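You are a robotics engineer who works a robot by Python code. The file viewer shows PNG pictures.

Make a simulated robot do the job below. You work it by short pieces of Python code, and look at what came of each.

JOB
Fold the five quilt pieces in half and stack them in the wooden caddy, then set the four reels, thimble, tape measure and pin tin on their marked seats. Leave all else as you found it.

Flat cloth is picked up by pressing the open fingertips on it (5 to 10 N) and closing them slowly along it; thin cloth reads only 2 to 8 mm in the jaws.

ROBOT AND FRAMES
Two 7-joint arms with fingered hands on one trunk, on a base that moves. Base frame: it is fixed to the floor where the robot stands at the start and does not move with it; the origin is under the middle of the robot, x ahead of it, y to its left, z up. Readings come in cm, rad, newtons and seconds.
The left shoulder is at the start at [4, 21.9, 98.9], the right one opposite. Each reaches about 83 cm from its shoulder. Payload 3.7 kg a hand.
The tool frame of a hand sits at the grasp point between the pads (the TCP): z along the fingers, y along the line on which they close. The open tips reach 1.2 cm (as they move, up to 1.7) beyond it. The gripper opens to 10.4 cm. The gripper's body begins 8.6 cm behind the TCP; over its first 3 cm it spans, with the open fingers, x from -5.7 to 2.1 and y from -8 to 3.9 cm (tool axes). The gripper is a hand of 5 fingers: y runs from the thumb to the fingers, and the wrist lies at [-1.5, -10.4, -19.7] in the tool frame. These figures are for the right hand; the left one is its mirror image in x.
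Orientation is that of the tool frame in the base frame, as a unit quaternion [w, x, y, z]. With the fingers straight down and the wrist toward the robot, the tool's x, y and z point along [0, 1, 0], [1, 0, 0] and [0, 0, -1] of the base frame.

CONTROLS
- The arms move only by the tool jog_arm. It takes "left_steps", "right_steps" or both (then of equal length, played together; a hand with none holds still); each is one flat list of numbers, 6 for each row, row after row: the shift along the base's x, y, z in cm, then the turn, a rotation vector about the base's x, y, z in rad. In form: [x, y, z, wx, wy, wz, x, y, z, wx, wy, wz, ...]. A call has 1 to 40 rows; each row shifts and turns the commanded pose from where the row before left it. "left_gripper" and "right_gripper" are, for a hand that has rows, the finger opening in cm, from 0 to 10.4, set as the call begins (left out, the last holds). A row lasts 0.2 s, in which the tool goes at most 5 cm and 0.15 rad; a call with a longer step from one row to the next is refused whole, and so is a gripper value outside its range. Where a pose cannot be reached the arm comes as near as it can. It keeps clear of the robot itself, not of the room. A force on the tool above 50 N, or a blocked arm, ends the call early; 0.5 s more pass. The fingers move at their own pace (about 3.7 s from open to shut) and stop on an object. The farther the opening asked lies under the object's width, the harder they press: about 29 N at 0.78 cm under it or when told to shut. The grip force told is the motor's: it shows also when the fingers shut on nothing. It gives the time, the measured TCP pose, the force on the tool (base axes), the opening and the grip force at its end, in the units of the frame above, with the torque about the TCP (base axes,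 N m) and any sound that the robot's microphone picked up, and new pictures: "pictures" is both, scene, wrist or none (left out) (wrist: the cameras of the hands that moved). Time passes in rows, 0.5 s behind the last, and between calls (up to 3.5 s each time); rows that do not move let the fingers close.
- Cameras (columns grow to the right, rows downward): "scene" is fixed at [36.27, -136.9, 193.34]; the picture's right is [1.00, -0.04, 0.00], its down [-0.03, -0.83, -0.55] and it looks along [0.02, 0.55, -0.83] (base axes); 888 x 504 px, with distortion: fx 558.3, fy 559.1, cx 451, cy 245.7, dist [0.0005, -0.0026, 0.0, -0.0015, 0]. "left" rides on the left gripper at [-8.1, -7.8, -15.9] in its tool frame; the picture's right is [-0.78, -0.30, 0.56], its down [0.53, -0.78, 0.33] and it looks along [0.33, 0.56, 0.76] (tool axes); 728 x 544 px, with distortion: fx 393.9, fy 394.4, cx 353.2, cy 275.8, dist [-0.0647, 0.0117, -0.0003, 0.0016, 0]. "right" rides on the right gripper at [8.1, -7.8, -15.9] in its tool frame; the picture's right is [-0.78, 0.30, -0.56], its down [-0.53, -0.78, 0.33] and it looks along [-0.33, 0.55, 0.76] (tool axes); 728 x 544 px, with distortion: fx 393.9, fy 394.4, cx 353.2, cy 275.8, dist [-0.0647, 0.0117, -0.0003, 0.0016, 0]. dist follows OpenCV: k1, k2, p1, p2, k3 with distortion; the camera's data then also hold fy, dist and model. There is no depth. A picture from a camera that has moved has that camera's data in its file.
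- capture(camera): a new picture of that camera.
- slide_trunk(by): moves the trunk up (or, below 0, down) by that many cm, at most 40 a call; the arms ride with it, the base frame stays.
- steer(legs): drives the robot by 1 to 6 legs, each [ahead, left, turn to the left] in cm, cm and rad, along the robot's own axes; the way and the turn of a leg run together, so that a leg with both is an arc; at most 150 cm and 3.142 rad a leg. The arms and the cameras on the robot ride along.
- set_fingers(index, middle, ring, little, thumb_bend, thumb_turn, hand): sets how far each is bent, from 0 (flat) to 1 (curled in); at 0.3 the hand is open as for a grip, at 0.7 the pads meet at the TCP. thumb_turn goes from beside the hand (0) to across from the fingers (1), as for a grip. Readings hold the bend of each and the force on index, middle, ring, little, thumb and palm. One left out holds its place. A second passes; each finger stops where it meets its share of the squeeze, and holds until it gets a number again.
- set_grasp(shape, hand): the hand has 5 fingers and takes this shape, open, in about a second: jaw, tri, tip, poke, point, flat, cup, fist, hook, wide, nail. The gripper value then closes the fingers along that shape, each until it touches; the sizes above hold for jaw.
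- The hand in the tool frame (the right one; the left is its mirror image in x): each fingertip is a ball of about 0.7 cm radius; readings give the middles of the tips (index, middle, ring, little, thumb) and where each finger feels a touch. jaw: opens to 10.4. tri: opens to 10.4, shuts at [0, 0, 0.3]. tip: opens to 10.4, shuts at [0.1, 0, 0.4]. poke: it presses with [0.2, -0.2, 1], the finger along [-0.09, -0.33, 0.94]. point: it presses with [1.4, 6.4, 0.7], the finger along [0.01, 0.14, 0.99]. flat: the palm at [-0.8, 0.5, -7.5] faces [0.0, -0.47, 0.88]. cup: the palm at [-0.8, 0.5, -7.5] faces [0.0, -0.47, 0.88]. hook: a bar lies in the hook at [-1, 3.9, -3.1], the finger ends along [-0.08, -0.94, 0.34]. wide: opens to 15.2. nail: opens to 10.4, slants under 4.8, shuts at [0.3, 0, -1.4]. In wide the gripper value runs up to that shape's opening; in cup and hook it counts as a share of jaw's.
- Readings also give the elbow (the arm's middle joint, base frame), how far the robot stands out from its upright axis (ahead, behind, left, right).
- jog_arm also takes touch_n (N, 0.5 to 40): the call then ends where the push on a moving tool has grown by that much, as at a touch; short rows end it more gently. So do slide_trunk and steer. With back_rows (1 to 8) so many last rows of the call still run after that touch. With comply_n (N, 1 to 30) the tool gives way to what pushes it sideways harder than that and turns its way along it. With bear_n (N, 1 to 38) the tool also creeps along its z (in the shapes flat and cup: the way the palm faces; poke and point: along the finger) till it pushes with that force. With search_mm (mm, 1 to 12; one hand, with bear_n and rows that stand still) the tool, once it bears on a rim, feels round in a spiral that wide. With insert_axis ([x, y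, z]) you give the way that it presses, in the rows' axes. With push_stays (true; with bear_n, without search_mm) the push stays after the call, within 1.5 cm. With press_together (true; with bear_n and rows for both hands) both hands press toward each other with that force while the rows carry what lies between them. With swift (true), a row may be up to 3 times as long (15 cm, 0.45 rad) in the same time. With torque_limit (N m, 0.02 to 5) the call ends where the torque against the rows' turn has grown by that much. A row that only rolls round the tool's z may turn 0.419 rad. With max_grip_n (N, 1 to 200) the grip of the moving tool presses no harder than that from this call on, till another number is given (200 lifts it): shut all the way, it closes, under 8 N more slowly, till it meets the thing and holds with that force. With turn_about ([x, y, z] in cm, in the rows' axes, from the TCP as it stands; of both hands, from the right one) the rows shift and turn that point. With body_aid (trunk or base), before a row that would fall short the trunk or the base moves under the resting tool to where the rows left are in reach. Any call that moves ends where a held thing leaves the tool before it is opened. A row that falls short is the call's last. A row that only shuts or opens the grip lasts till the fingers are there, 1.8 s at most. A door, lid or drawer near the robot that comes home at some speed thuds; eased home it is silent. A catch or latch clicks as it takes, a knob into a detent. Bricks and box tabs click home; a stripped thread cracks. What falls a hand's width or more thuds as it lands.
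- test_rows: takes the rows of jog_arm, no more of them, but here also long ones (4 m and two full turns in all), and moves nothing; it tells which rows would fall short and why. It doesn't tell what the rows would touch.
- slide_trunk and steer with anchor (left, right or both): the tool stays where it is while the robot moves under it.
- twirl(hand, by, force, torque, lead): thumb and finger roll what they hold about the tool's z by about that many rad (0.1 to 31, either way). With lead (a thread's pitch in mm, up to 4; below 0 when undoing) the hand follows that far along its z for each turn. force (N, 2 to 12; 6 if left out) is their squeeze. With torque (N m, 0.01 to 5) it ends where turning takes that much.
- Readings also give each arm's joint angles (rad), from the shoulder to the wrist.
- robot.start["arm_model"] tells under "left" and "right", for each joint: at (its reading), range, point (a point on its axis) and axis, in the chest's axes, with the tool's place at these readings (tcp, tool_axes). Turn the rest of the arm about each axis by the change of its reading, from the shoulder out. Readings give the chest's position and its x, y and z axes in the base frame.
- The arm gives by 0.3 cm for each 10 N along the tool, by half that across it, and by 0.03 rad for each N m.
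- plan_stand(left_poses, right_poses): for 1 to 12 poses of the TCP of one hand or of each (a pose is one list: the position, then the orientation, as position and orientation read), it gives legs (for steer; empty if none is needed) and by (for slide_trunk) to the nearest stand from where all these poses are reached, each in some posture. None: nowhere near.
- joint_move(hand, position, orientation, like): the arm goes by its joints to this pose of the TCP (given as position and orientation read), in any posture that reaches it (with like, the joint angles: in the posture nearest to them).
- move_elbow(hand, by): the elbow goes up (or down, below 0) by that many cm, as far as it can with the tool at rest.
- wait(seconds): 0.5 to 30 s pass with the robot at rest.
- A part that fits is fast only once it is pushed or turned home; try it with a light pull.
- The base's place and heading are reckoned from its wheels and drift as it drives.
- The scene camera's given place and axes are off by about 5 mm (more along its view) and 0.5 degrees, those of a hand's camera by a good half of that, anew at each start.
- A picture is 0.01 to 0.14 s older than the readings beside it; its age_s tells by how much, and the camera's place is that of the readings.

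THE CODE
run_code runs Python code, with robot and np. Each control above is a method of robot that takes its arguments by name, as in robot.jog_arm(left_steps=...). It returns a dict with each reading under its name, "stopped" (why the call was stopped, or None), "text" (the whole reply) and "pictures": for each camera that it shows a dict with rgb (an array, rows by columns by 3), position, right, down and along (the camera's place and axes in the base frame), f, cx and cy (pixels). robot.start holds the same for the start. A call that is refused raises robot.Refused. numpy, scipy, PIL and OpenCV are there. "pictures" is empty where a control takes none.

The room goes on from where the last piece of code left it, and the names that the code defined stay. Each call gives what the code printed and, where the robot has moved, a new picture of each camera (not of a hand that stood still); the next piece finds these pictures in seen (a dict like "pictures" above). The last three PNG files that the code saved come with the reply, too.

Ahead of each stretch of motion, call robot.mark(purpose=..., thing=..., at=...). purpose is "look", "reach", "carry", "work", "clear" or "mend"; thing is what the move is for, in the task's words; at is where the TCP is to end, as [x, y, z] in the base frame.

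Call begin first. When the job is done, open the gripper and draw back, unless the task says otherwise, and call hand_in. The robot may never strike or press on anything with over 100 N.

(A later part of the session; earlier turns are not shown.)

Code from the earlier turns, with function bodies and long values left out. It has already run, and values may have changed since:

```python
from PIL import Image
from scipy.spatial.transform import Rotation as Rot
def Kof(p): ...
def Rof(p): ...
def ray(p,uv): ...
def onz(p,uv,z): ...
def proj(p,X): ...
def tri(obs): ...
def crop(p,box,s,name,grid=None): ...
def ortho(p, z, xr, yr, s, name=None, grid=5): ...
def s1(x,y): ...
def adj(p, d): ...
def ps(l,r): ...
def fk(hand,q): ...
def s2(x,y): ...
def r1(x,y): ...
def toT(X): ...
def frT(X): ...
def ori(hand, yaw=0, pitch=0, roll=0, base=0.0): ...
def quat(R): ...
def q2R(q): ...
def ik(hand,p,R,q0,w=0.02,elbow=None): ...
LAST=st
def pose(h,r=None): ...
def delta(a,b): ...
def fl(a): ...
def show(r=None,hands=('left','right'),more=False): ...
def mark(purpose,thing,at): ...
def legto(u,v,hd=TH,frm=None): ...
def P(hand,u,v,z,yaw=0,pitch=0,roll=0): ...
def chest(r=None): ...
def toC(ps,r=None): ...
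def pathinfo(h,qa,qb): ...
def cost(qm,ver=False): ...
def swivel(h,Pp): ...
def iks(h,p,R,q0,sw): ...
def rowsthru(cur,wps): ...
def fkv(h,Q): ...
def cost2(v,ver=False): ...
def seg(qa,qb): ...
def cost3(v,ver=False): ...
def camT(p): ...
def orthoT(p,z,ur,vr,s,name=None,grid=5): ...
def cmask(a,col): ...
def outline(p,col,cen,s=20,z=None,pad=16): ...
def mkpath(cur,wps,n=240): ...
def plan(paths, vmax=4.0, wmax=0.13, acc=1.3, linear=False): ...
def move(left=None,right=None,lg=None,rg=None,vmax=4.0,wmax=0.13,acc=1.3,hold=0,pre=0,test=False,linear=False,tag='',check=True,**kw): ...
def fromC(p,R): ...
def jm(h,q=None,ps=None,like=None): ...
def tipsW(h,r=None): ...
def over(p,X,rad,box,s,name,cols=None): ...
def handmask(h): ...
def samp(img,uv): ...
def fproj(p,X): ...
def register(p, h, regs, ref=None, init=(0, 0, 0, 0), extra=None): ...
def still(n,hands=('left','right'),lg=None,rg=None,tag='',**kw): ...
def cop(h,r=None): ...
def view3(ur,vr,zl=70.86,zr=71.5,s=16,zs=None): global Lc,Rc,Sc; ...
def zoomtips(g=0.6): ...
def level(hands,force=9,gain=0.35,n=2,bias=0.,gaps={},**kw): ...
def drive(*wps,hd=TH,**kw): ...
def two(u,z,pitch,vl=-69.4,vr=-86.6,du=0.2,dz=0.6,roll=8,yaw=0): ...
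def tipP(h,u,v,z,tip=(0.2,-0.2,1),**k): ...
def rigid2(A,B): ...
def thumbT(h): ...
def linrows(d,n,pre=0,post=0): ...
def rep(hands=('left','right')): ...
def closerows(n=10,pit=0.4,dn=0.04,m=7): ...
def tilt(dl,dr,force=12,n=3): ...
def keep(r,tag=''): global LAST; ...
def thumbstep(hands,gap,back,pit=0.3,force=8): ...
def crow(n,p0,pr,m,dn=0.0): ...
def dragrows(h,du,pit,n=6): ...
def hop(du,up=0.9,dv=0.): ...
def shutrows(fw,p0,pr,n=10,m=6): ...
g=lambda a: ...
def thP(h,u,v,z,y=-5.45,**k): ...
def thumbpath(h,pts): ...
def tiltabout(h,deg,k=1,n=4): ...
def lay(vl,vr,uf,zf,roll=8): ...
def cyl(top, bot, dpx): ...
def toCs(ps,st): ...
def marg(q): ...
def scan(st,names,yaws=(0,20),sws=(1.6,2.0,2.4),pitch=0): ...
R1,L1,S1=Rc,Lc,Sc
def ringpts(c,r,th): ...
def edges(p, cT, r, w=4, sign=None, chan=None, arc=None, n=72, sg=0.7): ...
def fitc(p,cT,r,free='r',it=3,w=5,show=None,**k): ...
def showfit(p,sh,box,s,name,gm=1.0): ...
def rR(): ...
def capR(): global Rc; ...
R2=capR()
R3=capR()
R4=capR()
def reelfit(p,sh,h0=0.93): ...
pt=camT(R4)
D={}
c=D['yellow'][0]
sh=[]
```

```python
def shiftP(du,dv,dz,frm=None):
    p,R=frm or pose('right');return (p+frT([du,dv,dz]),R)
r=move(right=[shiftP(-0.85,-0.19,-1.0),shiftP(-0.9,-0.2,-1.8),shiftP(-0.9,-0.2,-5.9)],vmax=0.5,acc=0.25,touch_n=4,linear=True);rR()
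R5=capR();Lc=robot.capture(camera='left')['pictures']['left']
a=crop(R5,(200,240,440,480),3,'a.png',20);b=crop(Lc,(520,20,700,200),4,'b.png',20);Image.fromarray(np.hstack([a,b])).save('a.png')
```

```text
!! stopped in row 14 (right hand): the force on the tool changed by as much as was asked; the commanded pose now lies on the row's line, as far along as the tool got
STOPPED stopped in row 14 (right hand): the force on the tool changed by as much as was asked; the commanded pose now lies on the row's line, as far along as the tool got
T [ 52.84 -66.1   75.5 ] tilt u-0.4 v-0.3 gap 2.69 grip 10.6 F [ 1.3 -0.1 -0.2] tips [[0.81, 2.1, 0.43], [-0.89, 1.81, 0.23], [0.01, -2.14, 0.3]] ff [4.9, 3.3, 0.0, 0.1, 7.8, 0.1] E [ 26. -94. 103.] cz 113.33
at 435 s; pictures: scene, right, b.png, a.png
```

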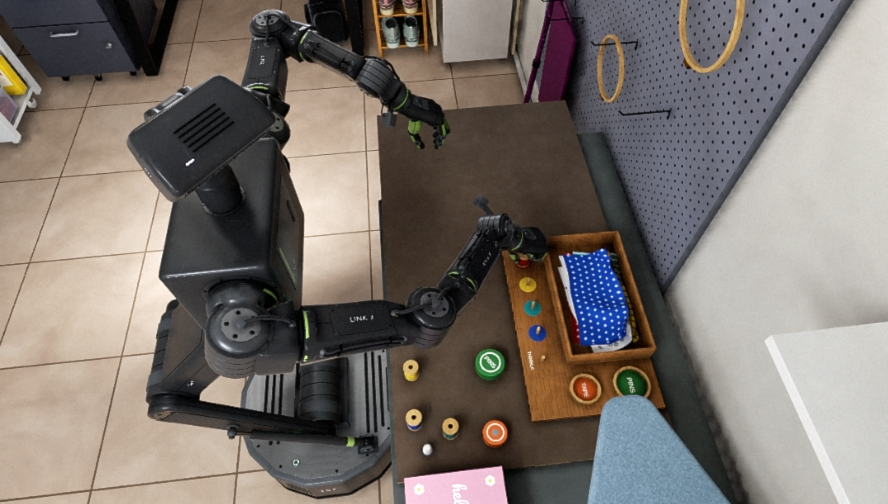

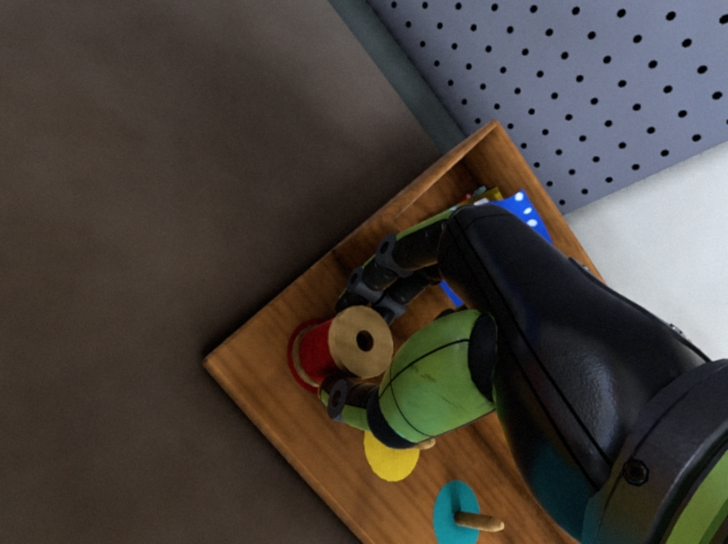

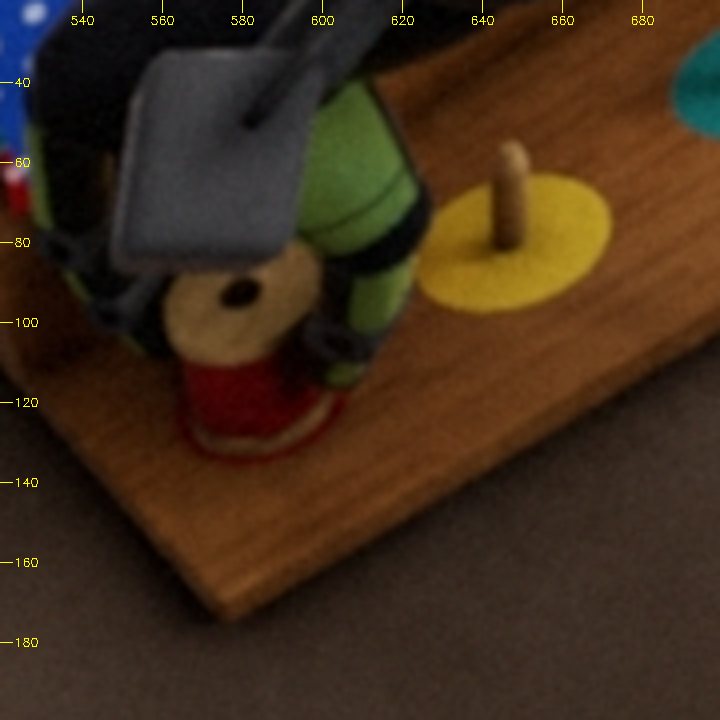

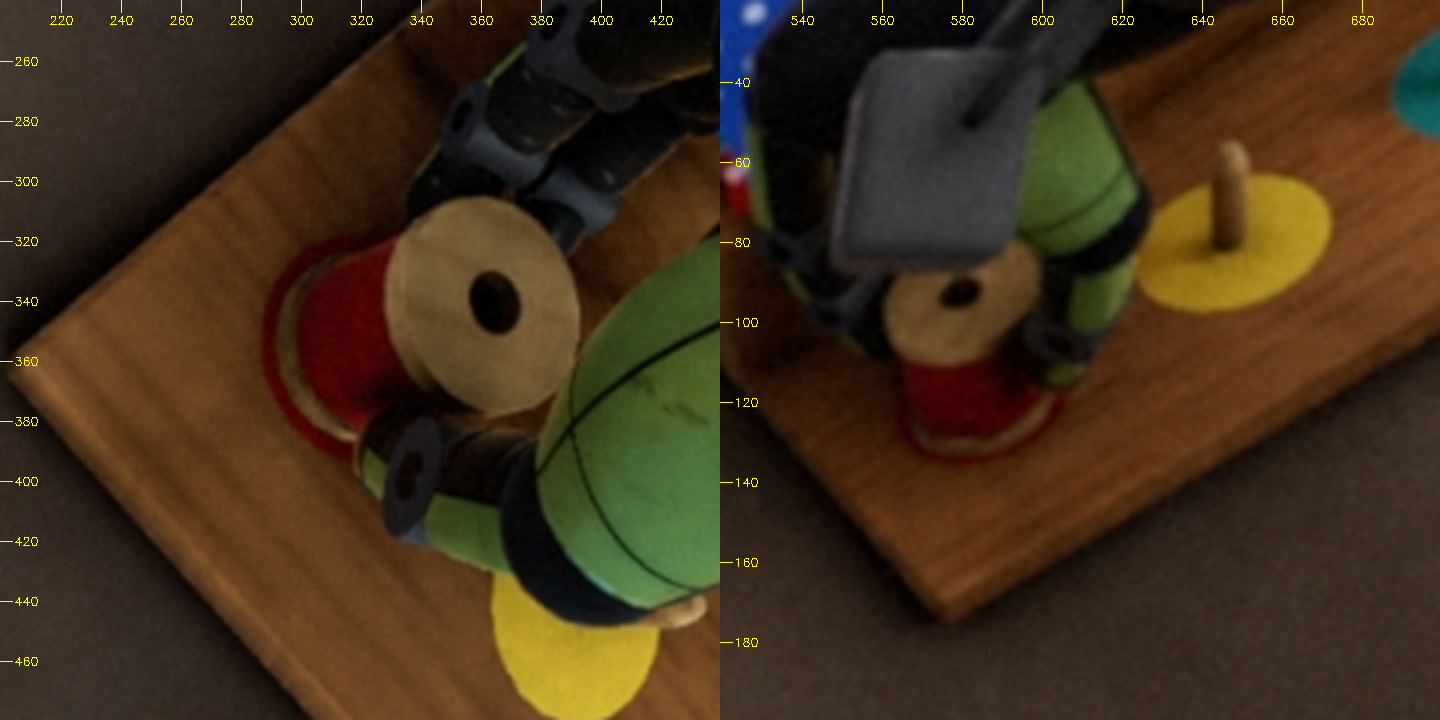

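```python
mark('clear','red reel',pose('right')[0]+[0,0,5])
r=still(2,hands=('right',),rg=3.9);rR()
r=keep(robot.slide_trunk(by=4.6));rR()
path=[P('right',47,-72,81.5,yaw=15),P('right',32,-85,81.5,yaw=8),P('right',22.6,-91.6,80,yaw=5)]
move(right=path+[P('right',22.0,-91.8,74.5,yaw=5)],test=True);
```

```text
T [ 52.81 -66.05  75.52] tilt u-0.2 v-0.3 gap 3.94 grip 0.0 F [0.5 0.3 0. ] tips [[0.81, 2.66, 0.41], [-0.98, 2.81, 0.41], [0.03, -2.82, 0.31]] ff [0.0, 0.3, 0.0, 0.0, 0.0, 0.1] E [ 26. -94. 103.] cz 113.34
T [ 52.81 -66.08  80.01] tilt u-0.4 v-0.3 gap 3.86 grip 0.0 F [0.7 0.3 0.2] tips [[0.81, 2.66, 0.41], [-0.91, 2.78, 0.44], [0.03, -2.82, 0.31]] ff [0.0, 0.0, 0.1, 0.0, 0.1, 0.1] E [ 26. -94. 107.] cz 118.0
14 rows: every row is in reach
right fingertips at the last pose, as now bent (base frame): [[31.1, -88.7, 74.2], [31.4, -90.4, 74.2], [28.3, -92.6, 80.2], [28.3, -93.8, 80.8], [25.8, -90.4, 74.3]]
at 437 s; pictures: scene, right, left
```

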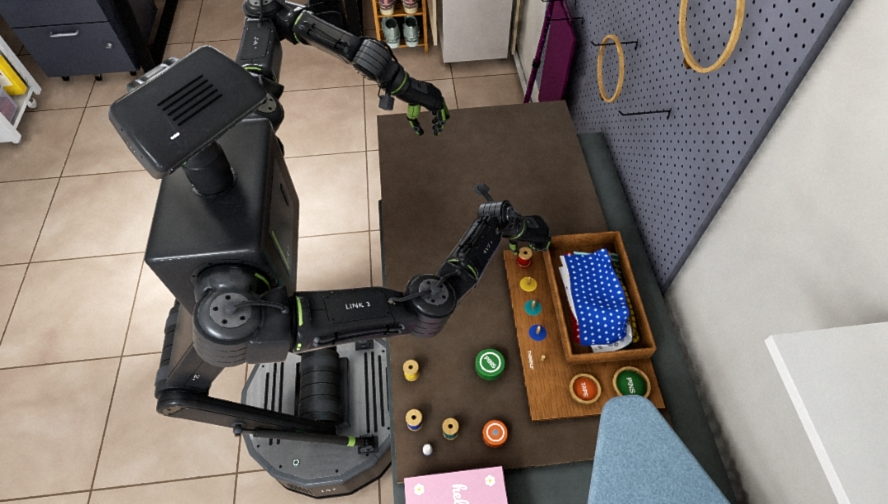

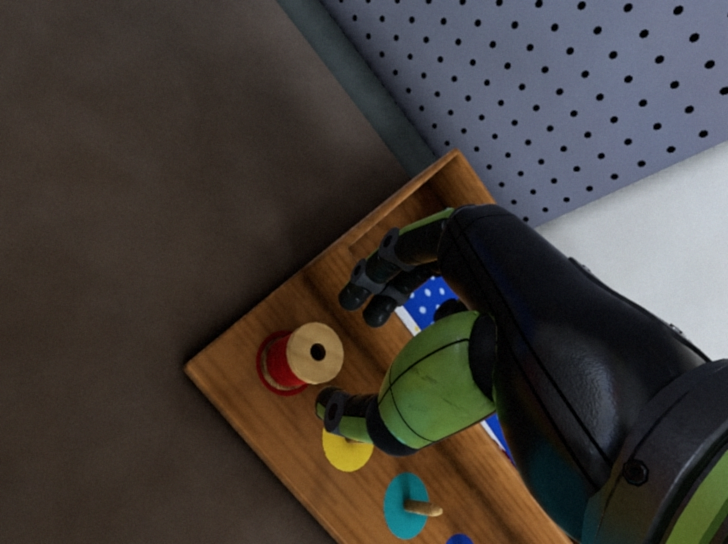

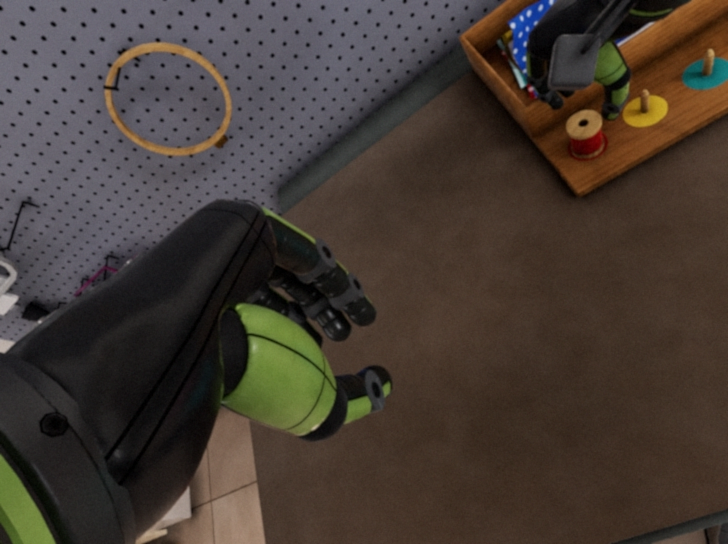

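```python
mark('reach','yellow reel',frT([22.0,-91.8,74.5]))
r=move(right=[P('right',47,-71,80.5,yaw=15),P('right',32,-84,80.5,yaw=8),P('right',22.0,-91.8,79,yaw=5)],rg=5.4,vmax=4.2,acc=0.9);rR()
R6=capR();pt=camT(R6);print(proj(pt,[22.1,-91.9,75.5]))
crop(R6,(200,280,460,540),4,'a.png',20);
```

```text
T [ 22.   -91.81  79.08] tilt u0.2 v0.1 gap 5.19 grip 0.1 F [ 1.   0.  -0.2] tips [[0.75, 3.35, 0.36], [-0.88, 3.43, 0.38], [0.0, -3.48, 0.27]] ff [0.0, 0.0, 0.1, 0.0, 0.0, 0.0] E [  13. -123.  105.] cz 118.04
[315.36 362.9 ]
at 441 s; pictures: scene, right, a.png
```

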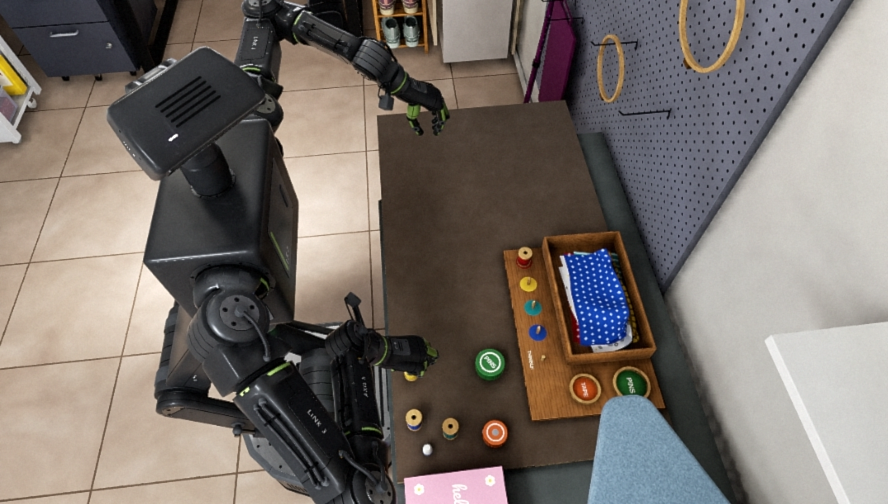

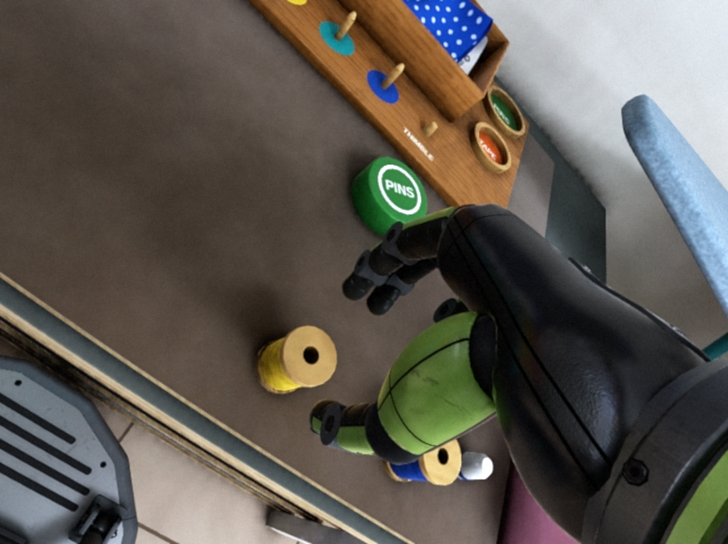

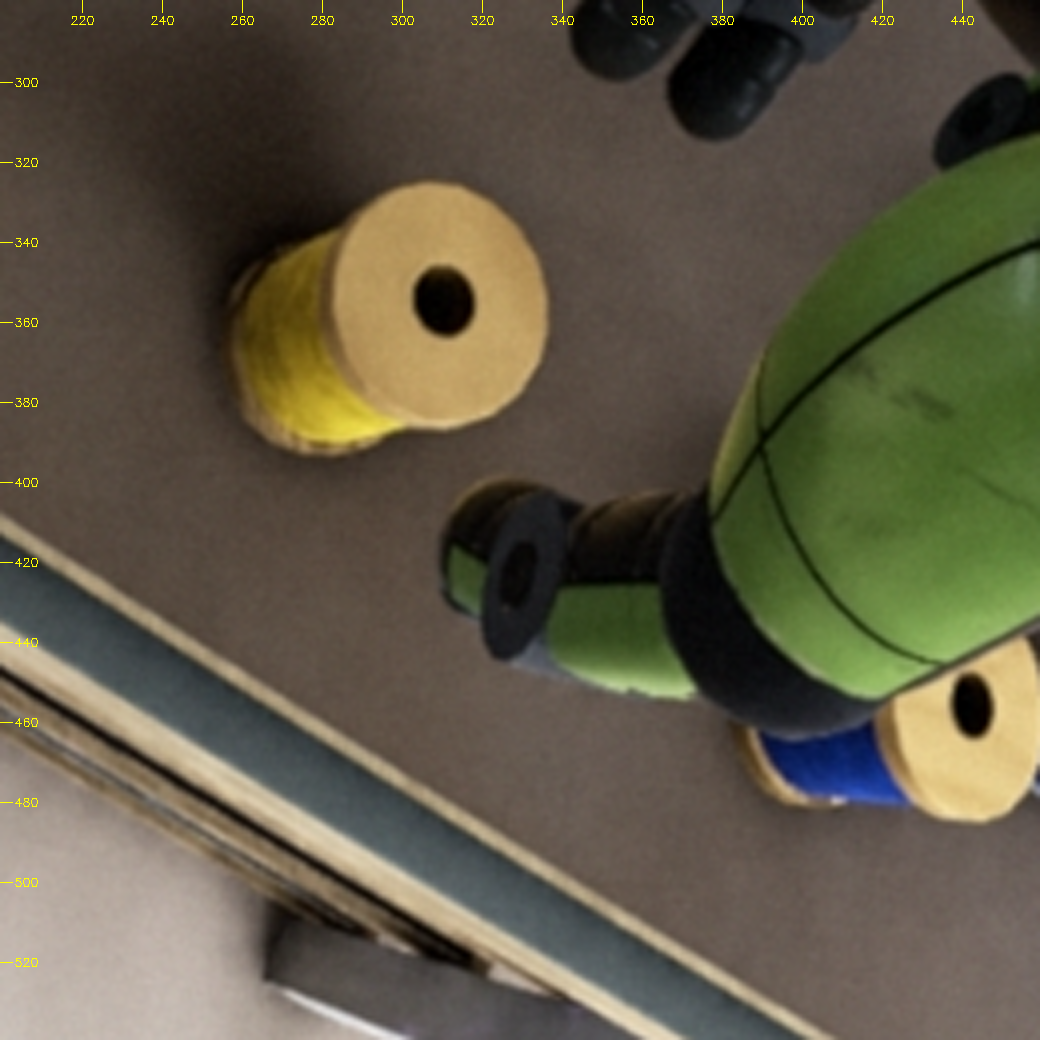

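```python
def locreel(p,px,z0=75.5):
    pt=camT(p);c=fitc(p,onz(pt,px,z0),0.497,w=5)[0]
    ct=fitc(p,c,1.717,free='z',w=3,arc=[(240,100)]);ch=fitc(p,ct[0],0.497,w=3);print('top',ct,'hole',ch)
    return ch[0]
def grabreel(c,name,yaw=5):
    off=Rot.from_euler('z',np.radians(yaw)).as_matrix()@[0.44,-0.05,0]
    t=c-off-[0,0,0.95];mark('reach',name,frT(t))
    r=move(right=[P('right',t[0],t[1],t[2]+2.2,yaw=yaw),P('right',*t,yaw=yaw)],vmax=1.6,acc=0.45);rR()
    r=still(5,hands=('right',),rg=2.0,max_grip_n=12);rR()
    return t,LAST['right_finger_force']>6 and LAST['right_finger_gap']>2.4
c=locreel(R6,(310.5,354.5));print(c)
print('blue',onz(camT(R6),(442.5,455.7),c[2]))
if abs(c[2]-75.5)<0.6:
    t,ok=grabreel(c,'yellow reel')
    if ok:
        mark('carry','yellow reel',frT([52.6,-72.6,75.5]))
        r=move(right=[P('right',t[0]+0.3,t[1]+0.1,78.3,yaw=5),P('right',32,-85,81.3,yaw=10),P('right',48,-75,81.8,yaw=17),P('right',52.5,-72.65,80.6,yaw=18)],vmax=4.0,acc=0.8);rR()
        R7=capR();crop(R7,(200,240,440,480),4,'a.png',20)
```

```text
top (array([ 22.41, -91.5 ,  75.29]), 1.717, 45, np.float64(0.007063060146083142)) hole (array([ 22.43, -91.51,  75.29]), np.float64(0.49177950875302007), 72, np.float64(0.0024501668387369446))
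[ 22.43 -91.51  75.29]
blue [  21.92 -102.69   75.29]
T [ 22.02 -91.46  74.31] tilt u0.2 v0.1 gap 5.19 grip 0.0 F [1.  0.7 0. ] tips [[0.75, 3.35, 0.36], [-0.88, 3.43, 0.38], [0.0, -3.48, 0.27]] ff [0.1, 0.0, 0.0, 0.0, 0.0, 0.1] E [  12. -122.  103.] cz 118.04
T [ 22.03 -91.47  74.32] tilt u0.2 v0.1 gap 2.96 grip 8.2 F [0.8 0.5 0. ] tips [[0.93, 2.14, 0.38], [-0.91, 1.97, 0.29], [-0.02, -2.07, 0.2]] ff [4.5, 2.2, 0.0, 0.1, 6.3, 0.0] E [  12. -122.  103.] cz 118.04
T [ 52.48 -72.61  80.63] tilt u-0.1 v-0.1 gap 2.81 grip 8.6 F [ 1.   0.3 -0.3] tips [[0.76, 2.23, 0.44], [-0.91, 1.97, 0.29], [0.0, -2.12, 0.21]] ff [5.5, 3.1, 0.1, 0.1, 7.6, 0.1] E [  27. -101.  108.] cz 117.96
at 449 s; pictures: scene, right, a.png
```

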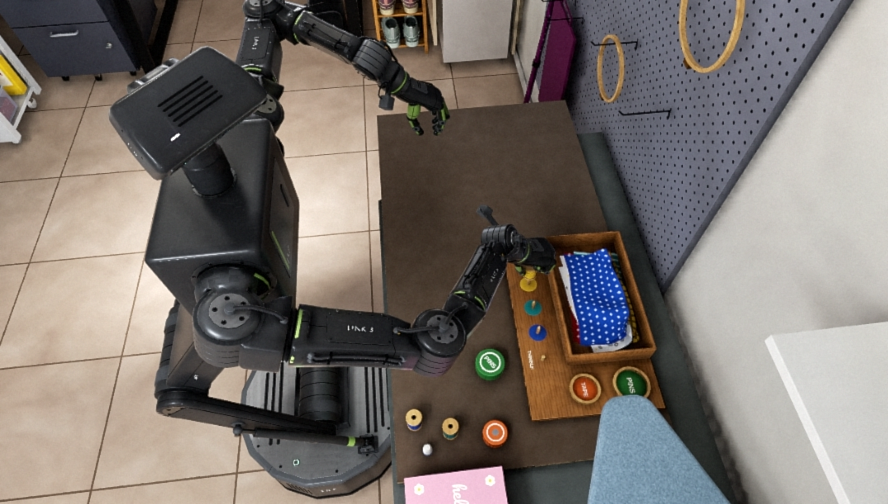

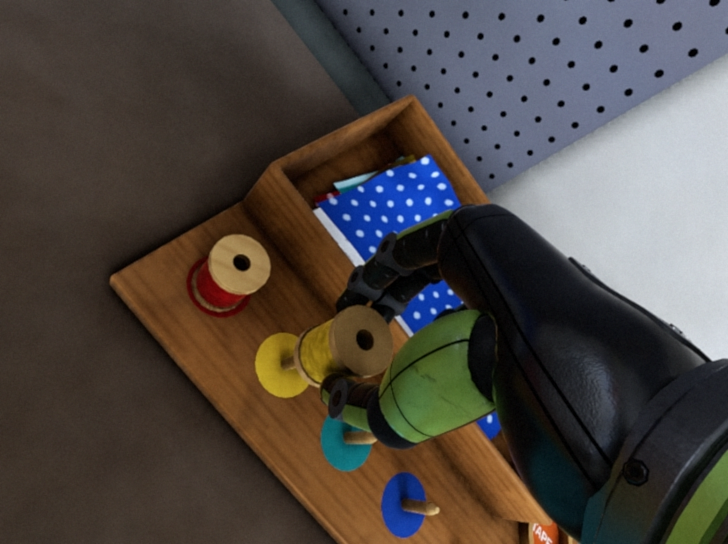

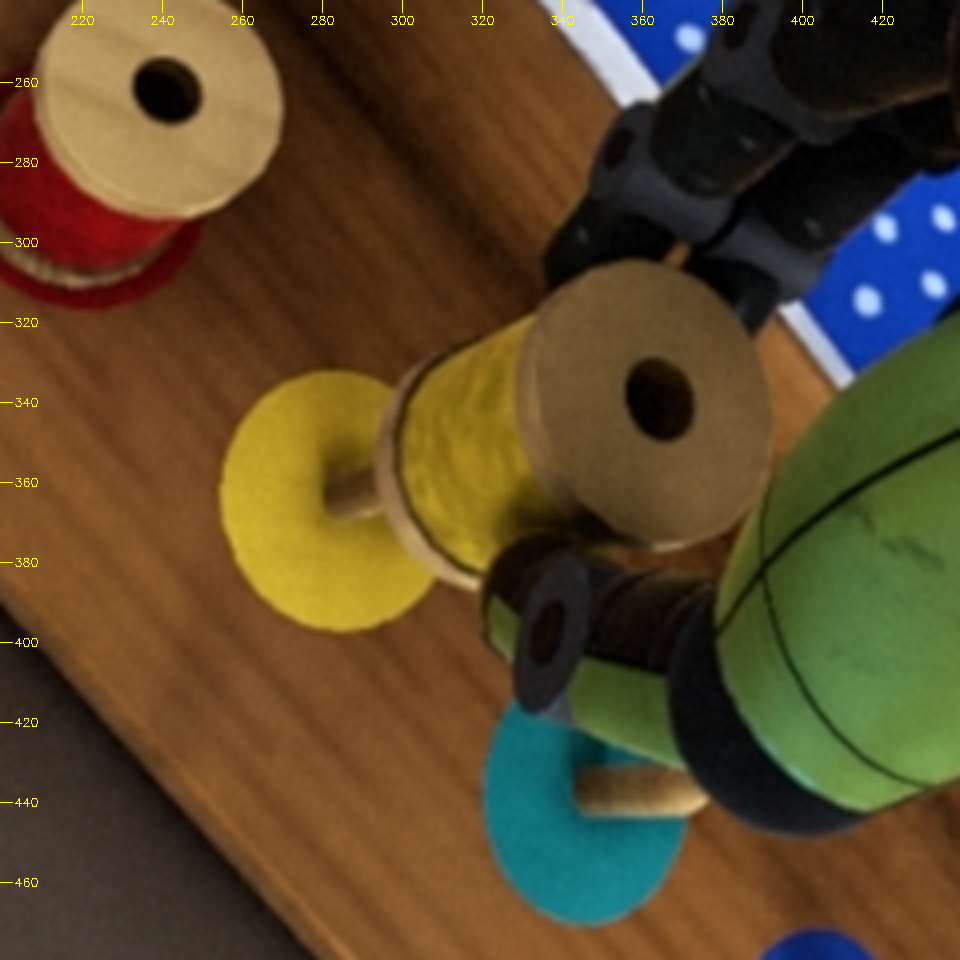

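```python
def aim(p,discpx,arc=[(50,285)],zb=72.4):
    pt=camT(p);T=toT(pose('right')[0]);sh=[]
    c=fitc(p,onz(pt,(363,340),T[2]+0.98),0.498,w=6,show=sh)[0]
    ft=fitc(p,c+[-0.05,0.02,-4.05],1.717,free=None,show=sh,w=2.5,arc=[(110,215)],chan=(-0.3,-1,-0.3))
    d=fitc(p,onz(pt,discpx,zb),2.1,show=sh,arc=arc);dz=fitc(p,d[0],2.1,free='z',arc=arc)
    print('T',T,'top',c,'foot',ft,'\ndisc',d,'z-free',dz)
    showfit(p,sh,(230,290,410,430),5,'a.png',0.7)
    return c,ft[0],d[0]
top,foot,d=aim(R7,(285,364.5));print(d-top,d-foot)
```

```text
T [ 52.48 -72.61  80.63] top [ 52.98 -72.62  81.61] foot (array([ 52.89, -72.6 ,  77.56]), 1.717, 14, np.float64(0.010225255884363627)) 
disc (array([ 53.29, -72.53,  72.4 ]), np.float64(2.1251850056685377), 48, np.float64(0.005411436861710861)) z-free (array([ 53.16, -72.46,  72.69]), 2.1, 48, np.float64(0.00535429362357189))
[ 0.31  0.09 -9.21] [ 0.4   0.07 -5.16]
at 449 s; pictures: a.png
```

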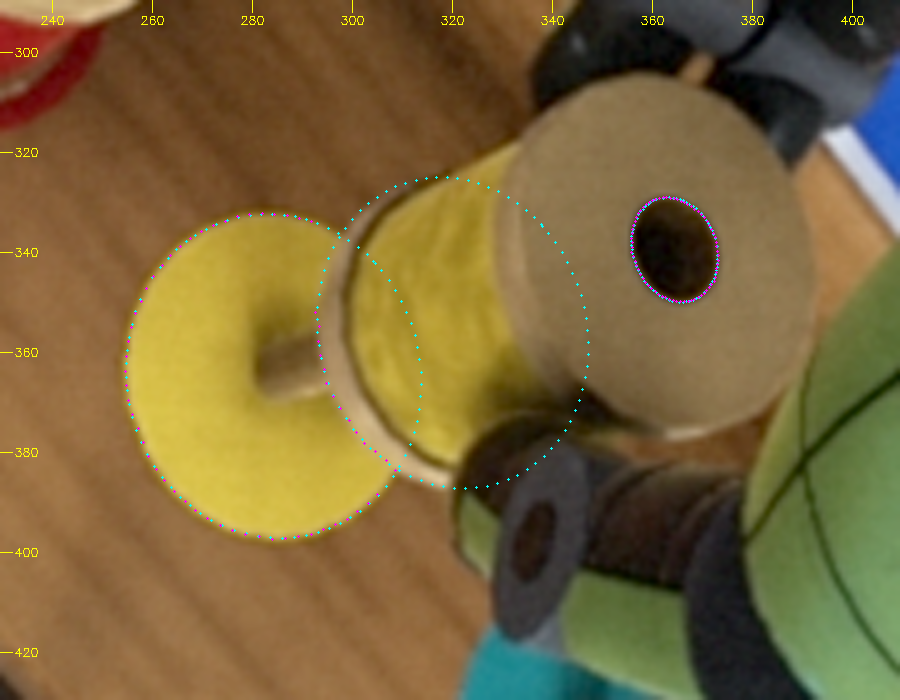

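```python
def insert(du,dv,zend=75.1):
    z=pose('right')[0][2]
    r=move(right=[shiftP(du*0.95,dv*0.95,-0.8),shiftP(du,dv,-1.5),shiftP(du,dv,zend-z)],vmax=0.5,acc=0.25,touch_n=4,linear=True);rR();return pose('right')[0][2]
z=insert(0.36,0.08)
crop(capR(),(200,240,440,480),3,'a.png',20);
```

```text
!! stopped in row 13 (right hand): the force on the tool changed by as much as was asked; the commanded pose now lies on the row's line, as far along as the tool got
STOPPED stopped in row 13 (right hand): the force on the tool changed by as much as was asked; the commanded pose now lies on the row's line, as far along as the tool got
T [ 52.81 -72.52  75.58] tilt u-0.1 v-0.1 gap 2.69 grip 11.2 F [ 0.8 -0.3  1.9] tips [[0.88, 2.17, 0.35], [-0.89, 1.89, 0.45], [-0.09, -2.09, 0.27]] ff [6.3, 3.9, 0.0, 0.1, 9.5, 0.0] E [ 26. -99. 105.] cz 117.99
at 452 s; pictures: scene, right, a.png
```

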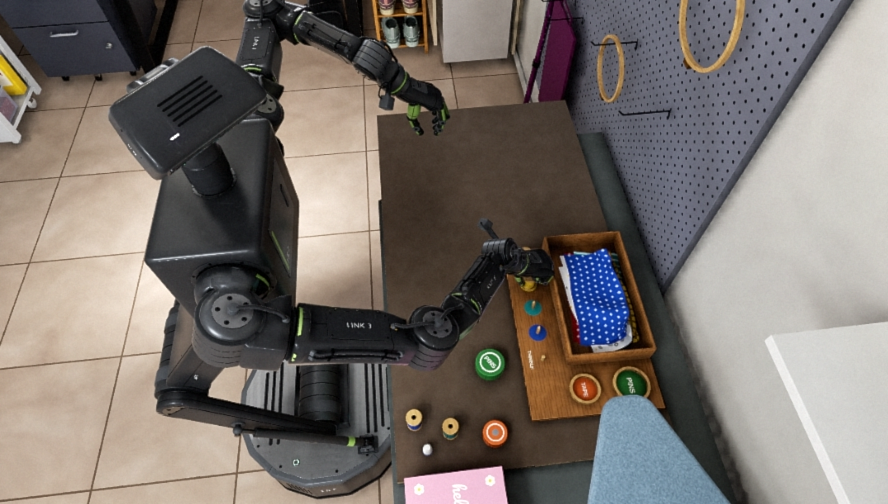

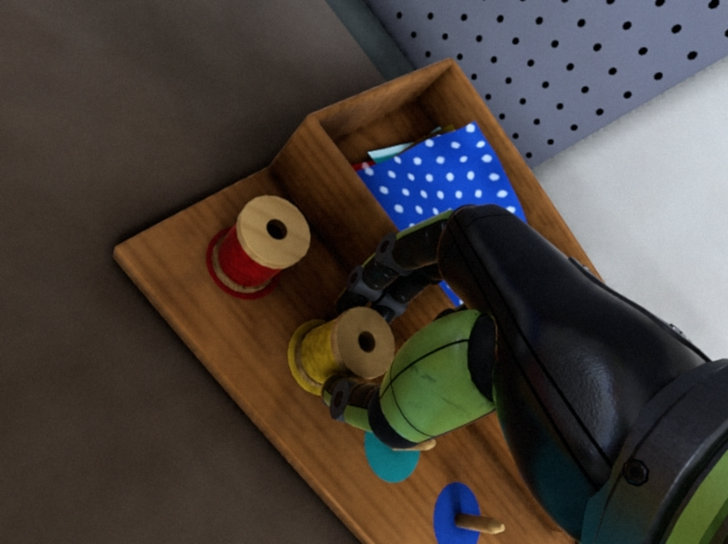

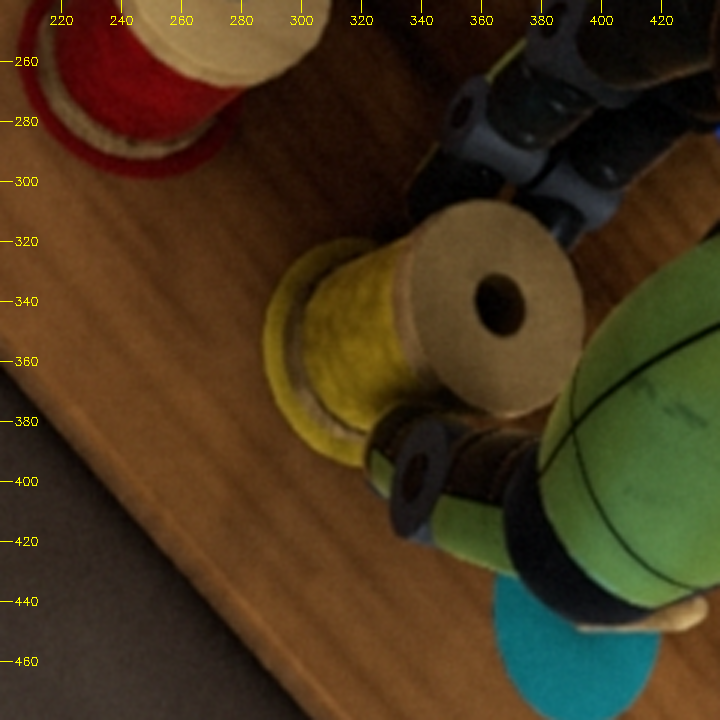

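```python
def release(name,nxt,target,via,gap=3.9,gap2=5.4,yaw=5,rise=3.6):
    mark('clear',name,pose('right')[0]+[0,0,rise])
    r=move(right=[shiftP(0,0,rise)],rg=gap,pre=2,vmax=1.8,acc=0.6)
    mark('reach',nxt,frT(target))
    r=move(right=via,rg=gap2,vmax=4.2,acc=0.9);rR()
release('yellow reel','teal reel',[29.0,-105.6,74.4],[P('right',48,-78,80.3,yaw=15),P('right',36,-97,80.3,yaw=8),P('right',29.0,-105.6,79,yaw=5)])
R8=capR();pt=camT(R8);print(proj(pt,[29.45,-105.6,75.4]))
crop(R8,(200,280,460,540),4,'a.png',20);
```

```text
T [  29.03 -105.6    79.  ] tilt u-0.2 v-0.0 gap 5.3 grip 0.1 F [ 1.1  0.  -0.2] tips [[0.97, 3.47, 0.36], [-0.92, 3.35, 0.35], [-0.03, -3.51, 0.32]] ff [0.0, 0.1, 0.0, 0.1, 0.0, 0.0] E [   4. -129.  113.] cz 118.03
[315.97 356.61]
at 458 s; pictures: scene, right, a.png
```

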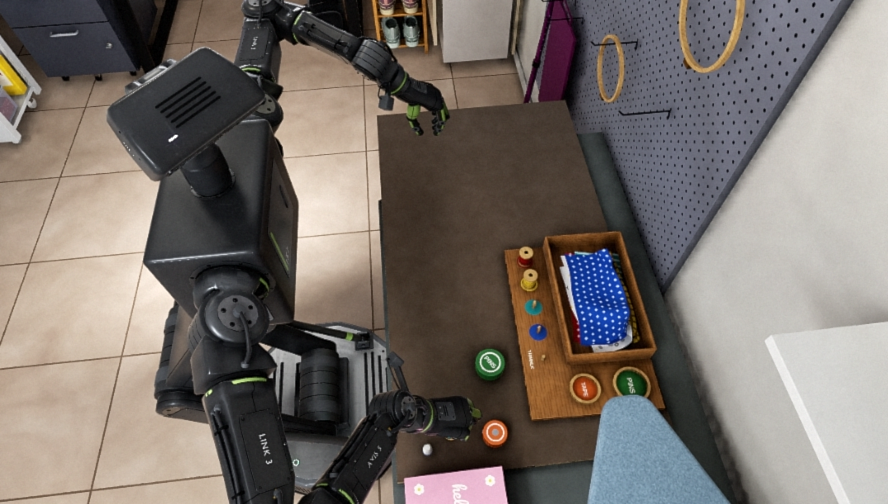

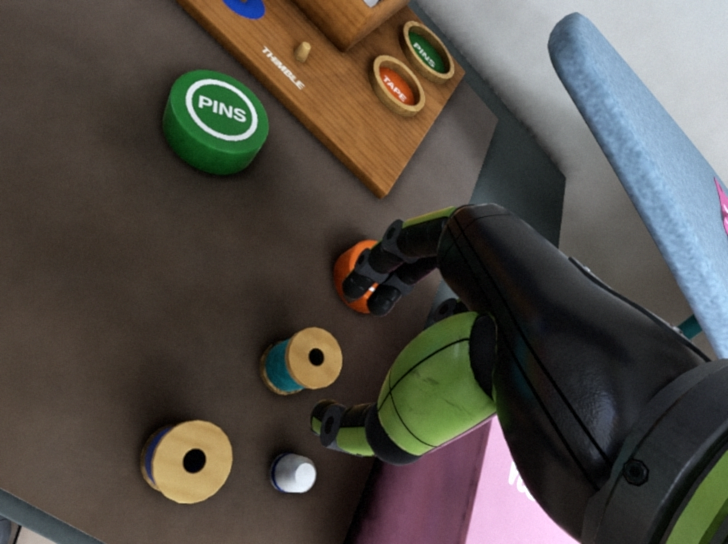

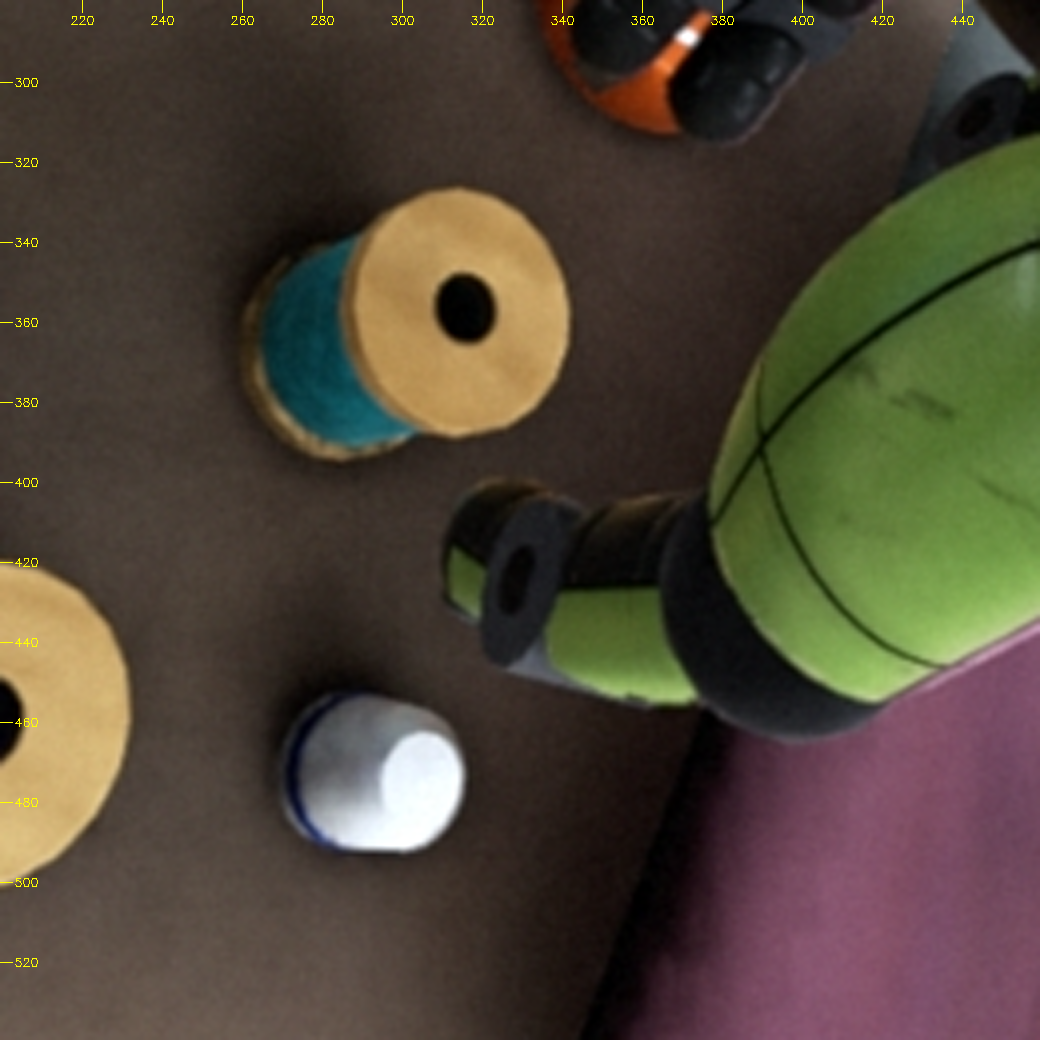

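```python
pt=camT(R8)
c=locreel(R8,(316,356.5));print(c)
cb=fitc(R8,onz(pt,(195,460),75.4),0.497,w=5)[0];print('blue',cb,fitc(R8,cb,1.717,free='z',w=3,arc=[(240,100)]))
print('box foot',[onz(pt,p,71.35) for p in[(377,455),(346,538)]])
for z in(77,78,79,80):print('box top',z,[onz(pt,p,z) for p in[(497,415),(478,540)]])
print('thimble foot',fitc(R8,onz(pt,(287,472),71.35),1.0,arc=[(100,260)],w=3))
for z in(73.5,74):print('thimble top',fitc(R8,onz(pt,(305,475),z),0.55,w=3))
if abs(c[2]-75.4)<0.6:
    t,ok=grabreel(c,'teal reel')
    if ok:
        mark('carry','teal reel',frT([52.5,-79.1,75.5]))
        r=move(right=[P('right',t[0]+0.3,t[1]+0.1,78.3,yaw=5),P('right',36,-97,81.3,yaw=9),P('right',49,-82.5,81.8,yaw=14),P('right',52.5,-79.1,80.6,yaw=15)],vmax=4.0,acc=0.8);rR()
        R9=capR();top,foot,d=aim(R9,(283,368));print(d-top,d-foot)
```

```text
top (array([  29.48, -105.63,   75.33]), 1.717, 45, np.float64(0.005791886218436042)) hole (array([  29.48, -105.63,   75.33]), np.float64(0.4934094682240742), 72, np.float64(0.002515796186961433))
[  29.48 -105.63   75.33]
blue [  22.02 -102.62   75.4 ] (array([  22.03, -102.64,   75.3 ]), 1.717, 44, np.float64(0.005577367973031544))
box foot [array([  27.87, -114.4 ,   71.35]), array([  22.49, -114.24,   71.35])]
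box top 77 [array([  32.81, -118.77,   77.  ]), array([  25.05, -119.09,   77.  ])]
box top 78 [array([  32.13, -117.62,   78.  ]), array([  24.8 , -117.93,   78.  ])]
box top 79 [array([  31.45, -116.47,   79.  ]), array([  24.56, -116.76,   79.  ])]
box top 80 [array([  30.77, -115.32,   80.  ]), array([  24.31, -115.59,   80.  ])]
thimble foot (array([  24.2 , -108.98,   71.35]), np.float64(1.0432743919329082), 31, np.float64(0.0059813514774444965))
thimble top (array([  24.13, -108.87,   73.5 ]), np.float64(0.644158868782094), 56, np.float64(0.006197328886766662))
thimble top (array([  24.05, -108.62,   74.  ]), np.float64(0.6290266608911919), 56, np.float64(0.0058771975898034845))
T [  29.06 -105.53   74.4 ] tilt u-0.2 v-0.0 gap 5.3 grip 0.1 F [ 0.6  0.2 -0.3] tips [[0.97, 3.47, 0.36], [-0.92, 3.35, 0.35], [-0.03, -3.51, 0.32]] ff [0.0, 0.0, 0.0, 0.1, 0.1, 0.0] E [   5. -128.  111.] cz 118.05
T [  29.07 -105.55   74.43] tilt u-0.2 v-0.0 gap 2.85 grip 11.6 F [ 0.8  0.  -0.3] tips [[0.89, 2.1, 0.36], [-0.9, 1.94, 0.29], [0.01, -2.14, 0.29]] ff [5.3, 4.9, 0.1, 0.1, 10.0, 0.1] E [   5. -128.  111.] cz 118.05
T [ 52.43 -79.14  80.57] tilt u0.2 v-0.1 gap 2.81 grip 12.0 F [ 1.1  0.1 -0.3] tips [[0.89, 2.1, 0.36], [-0.93, 1.98, 0.38], [0.12, -2.12, 0.32]] ff [5.4, 5.2, 0.0, 0.0, 10.1, 0.0] E [  26. -106.  108.] cz 117.96
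T [ 52.43 -79.14  80.57] top [ 52.96 -79.2   81.55] foot (array([ 52.86, -79.13,  77.5 ]), 1.717, 20, np.float64(0.005392264916050826)) 
disc (array([ 53.17, -79.08,  72.4 ]), np.float64(2.115403103726705), 48, np.float64(0.005311619488850949)) z-free (array([ 53.1 , -79.04,  72.58]), 2.1, 48, np.float64(0.004098540403831131))
[ 0.21  0.12 -9.15] [ 0.32  0.04 -5.1 ]
at 466 s; pictures: scene, right, a.png
```

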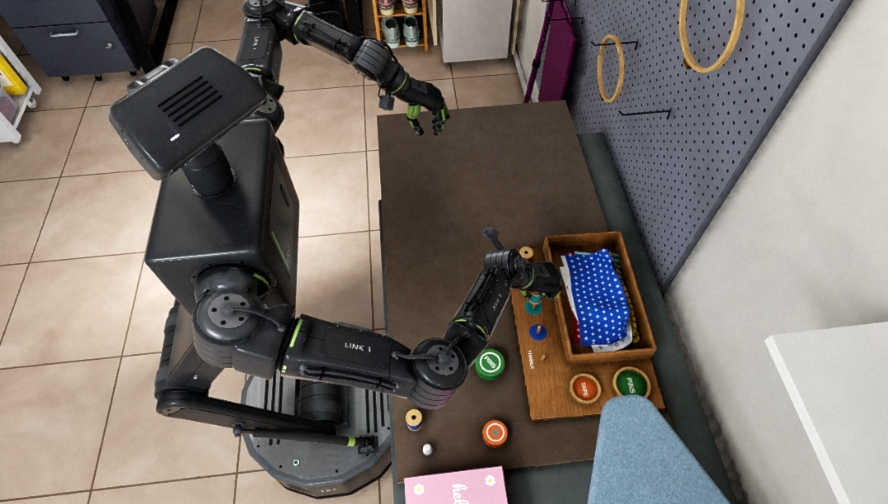

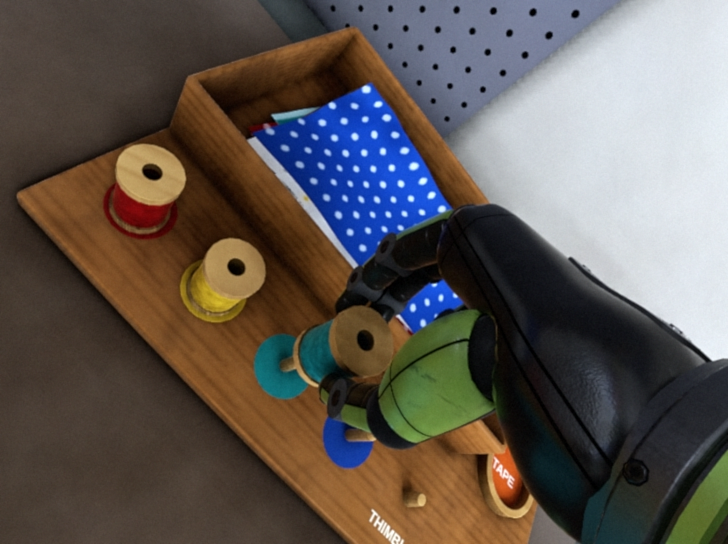

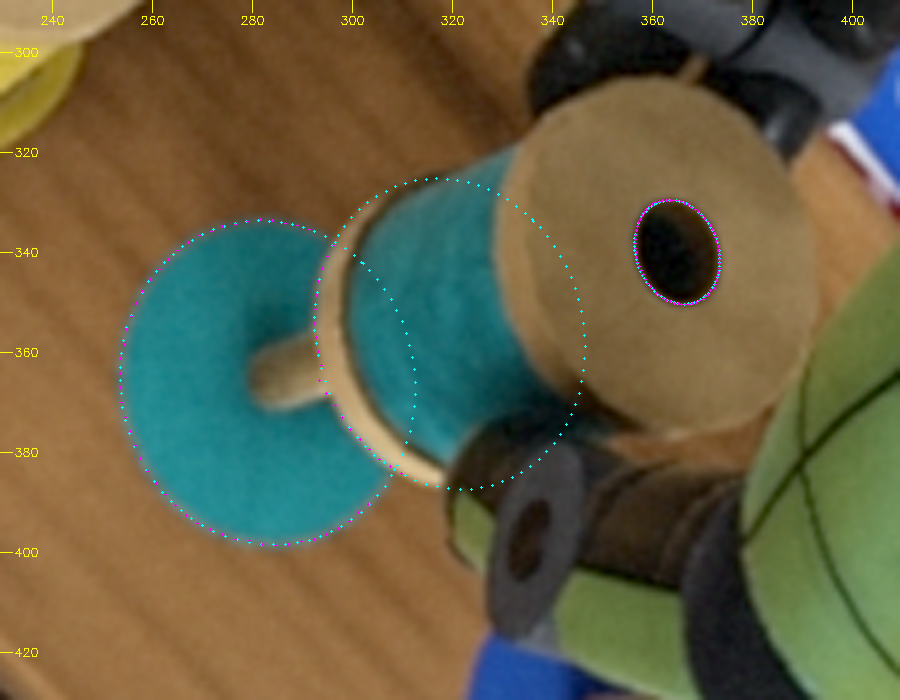

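```python
z=insert(0.27,0.07)
R10=capR();crop(R10,(200,240,440,480),3,'b.png',20)
if z<75.9:
    release('teal reel','blue reel',[21.6,-102.6,74.4],[P('right',47,-83,80.3,yaw=13),P('right',31,-96.5,80.3,yaw=8),P('right',21.6,-102.6,78.3,yaw=5)])
    R11=capR();pt=camT(R11);px=proj(pt,[22.03,-102.63,75.3]);c=locreel(R11,px,75.3);print(c)
```

```text
!! stopped in row 13 (right hand): the force on the tool changed by as much as was asked; the commanded pose now lies on the row's line, as far along as the tool got
STOPPED stopped in row 13 (right hand): the force on the tool changed by as much as was asked; the commanded pose now lies on the row's line, as far along as the tool got
T [ 52.71 -79.05  75.65] tilt u0.2 v-0.1 gap 2.77 grip 12.0 F [ 0.7 -0.2  0.9] tips [[0.89, 2.1, 0.36], [-0.93, 1.98, 0.38], [0.12, -2.12, 0.32]] ff [5.5, 5.2, 0.0, 0.1, 10.4, 0.1] E [  25. -105.  105.] cz 117.96
T [  21.67 -102.52   78.37] tilt u0.2 v0.2 gap 5.34 grip 0.0 F [ 1.1  0.4 -0.5] tips [[0.93, 3.35, 0.42], [-0.86, 3.48, 0.43], [-0.01, -3.52, 0.31]] ff [0.0, 0.0, 0.0, 0.0, 0.0, 0.0] E [   2. -129.  112.] cz 117.99
top (array([  22.13, -102.72,   75.28]), 1.717, 45, np.float64(0.006384982954938524)) hole (array([  22.13, -102.71,   75.28]), np.float64(0.4940081926497281), 72, np.float64(0.003190131434690019))
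[  22.13 -102.71   75.28]
at 475 s; pictures: scene, right, b.png
```

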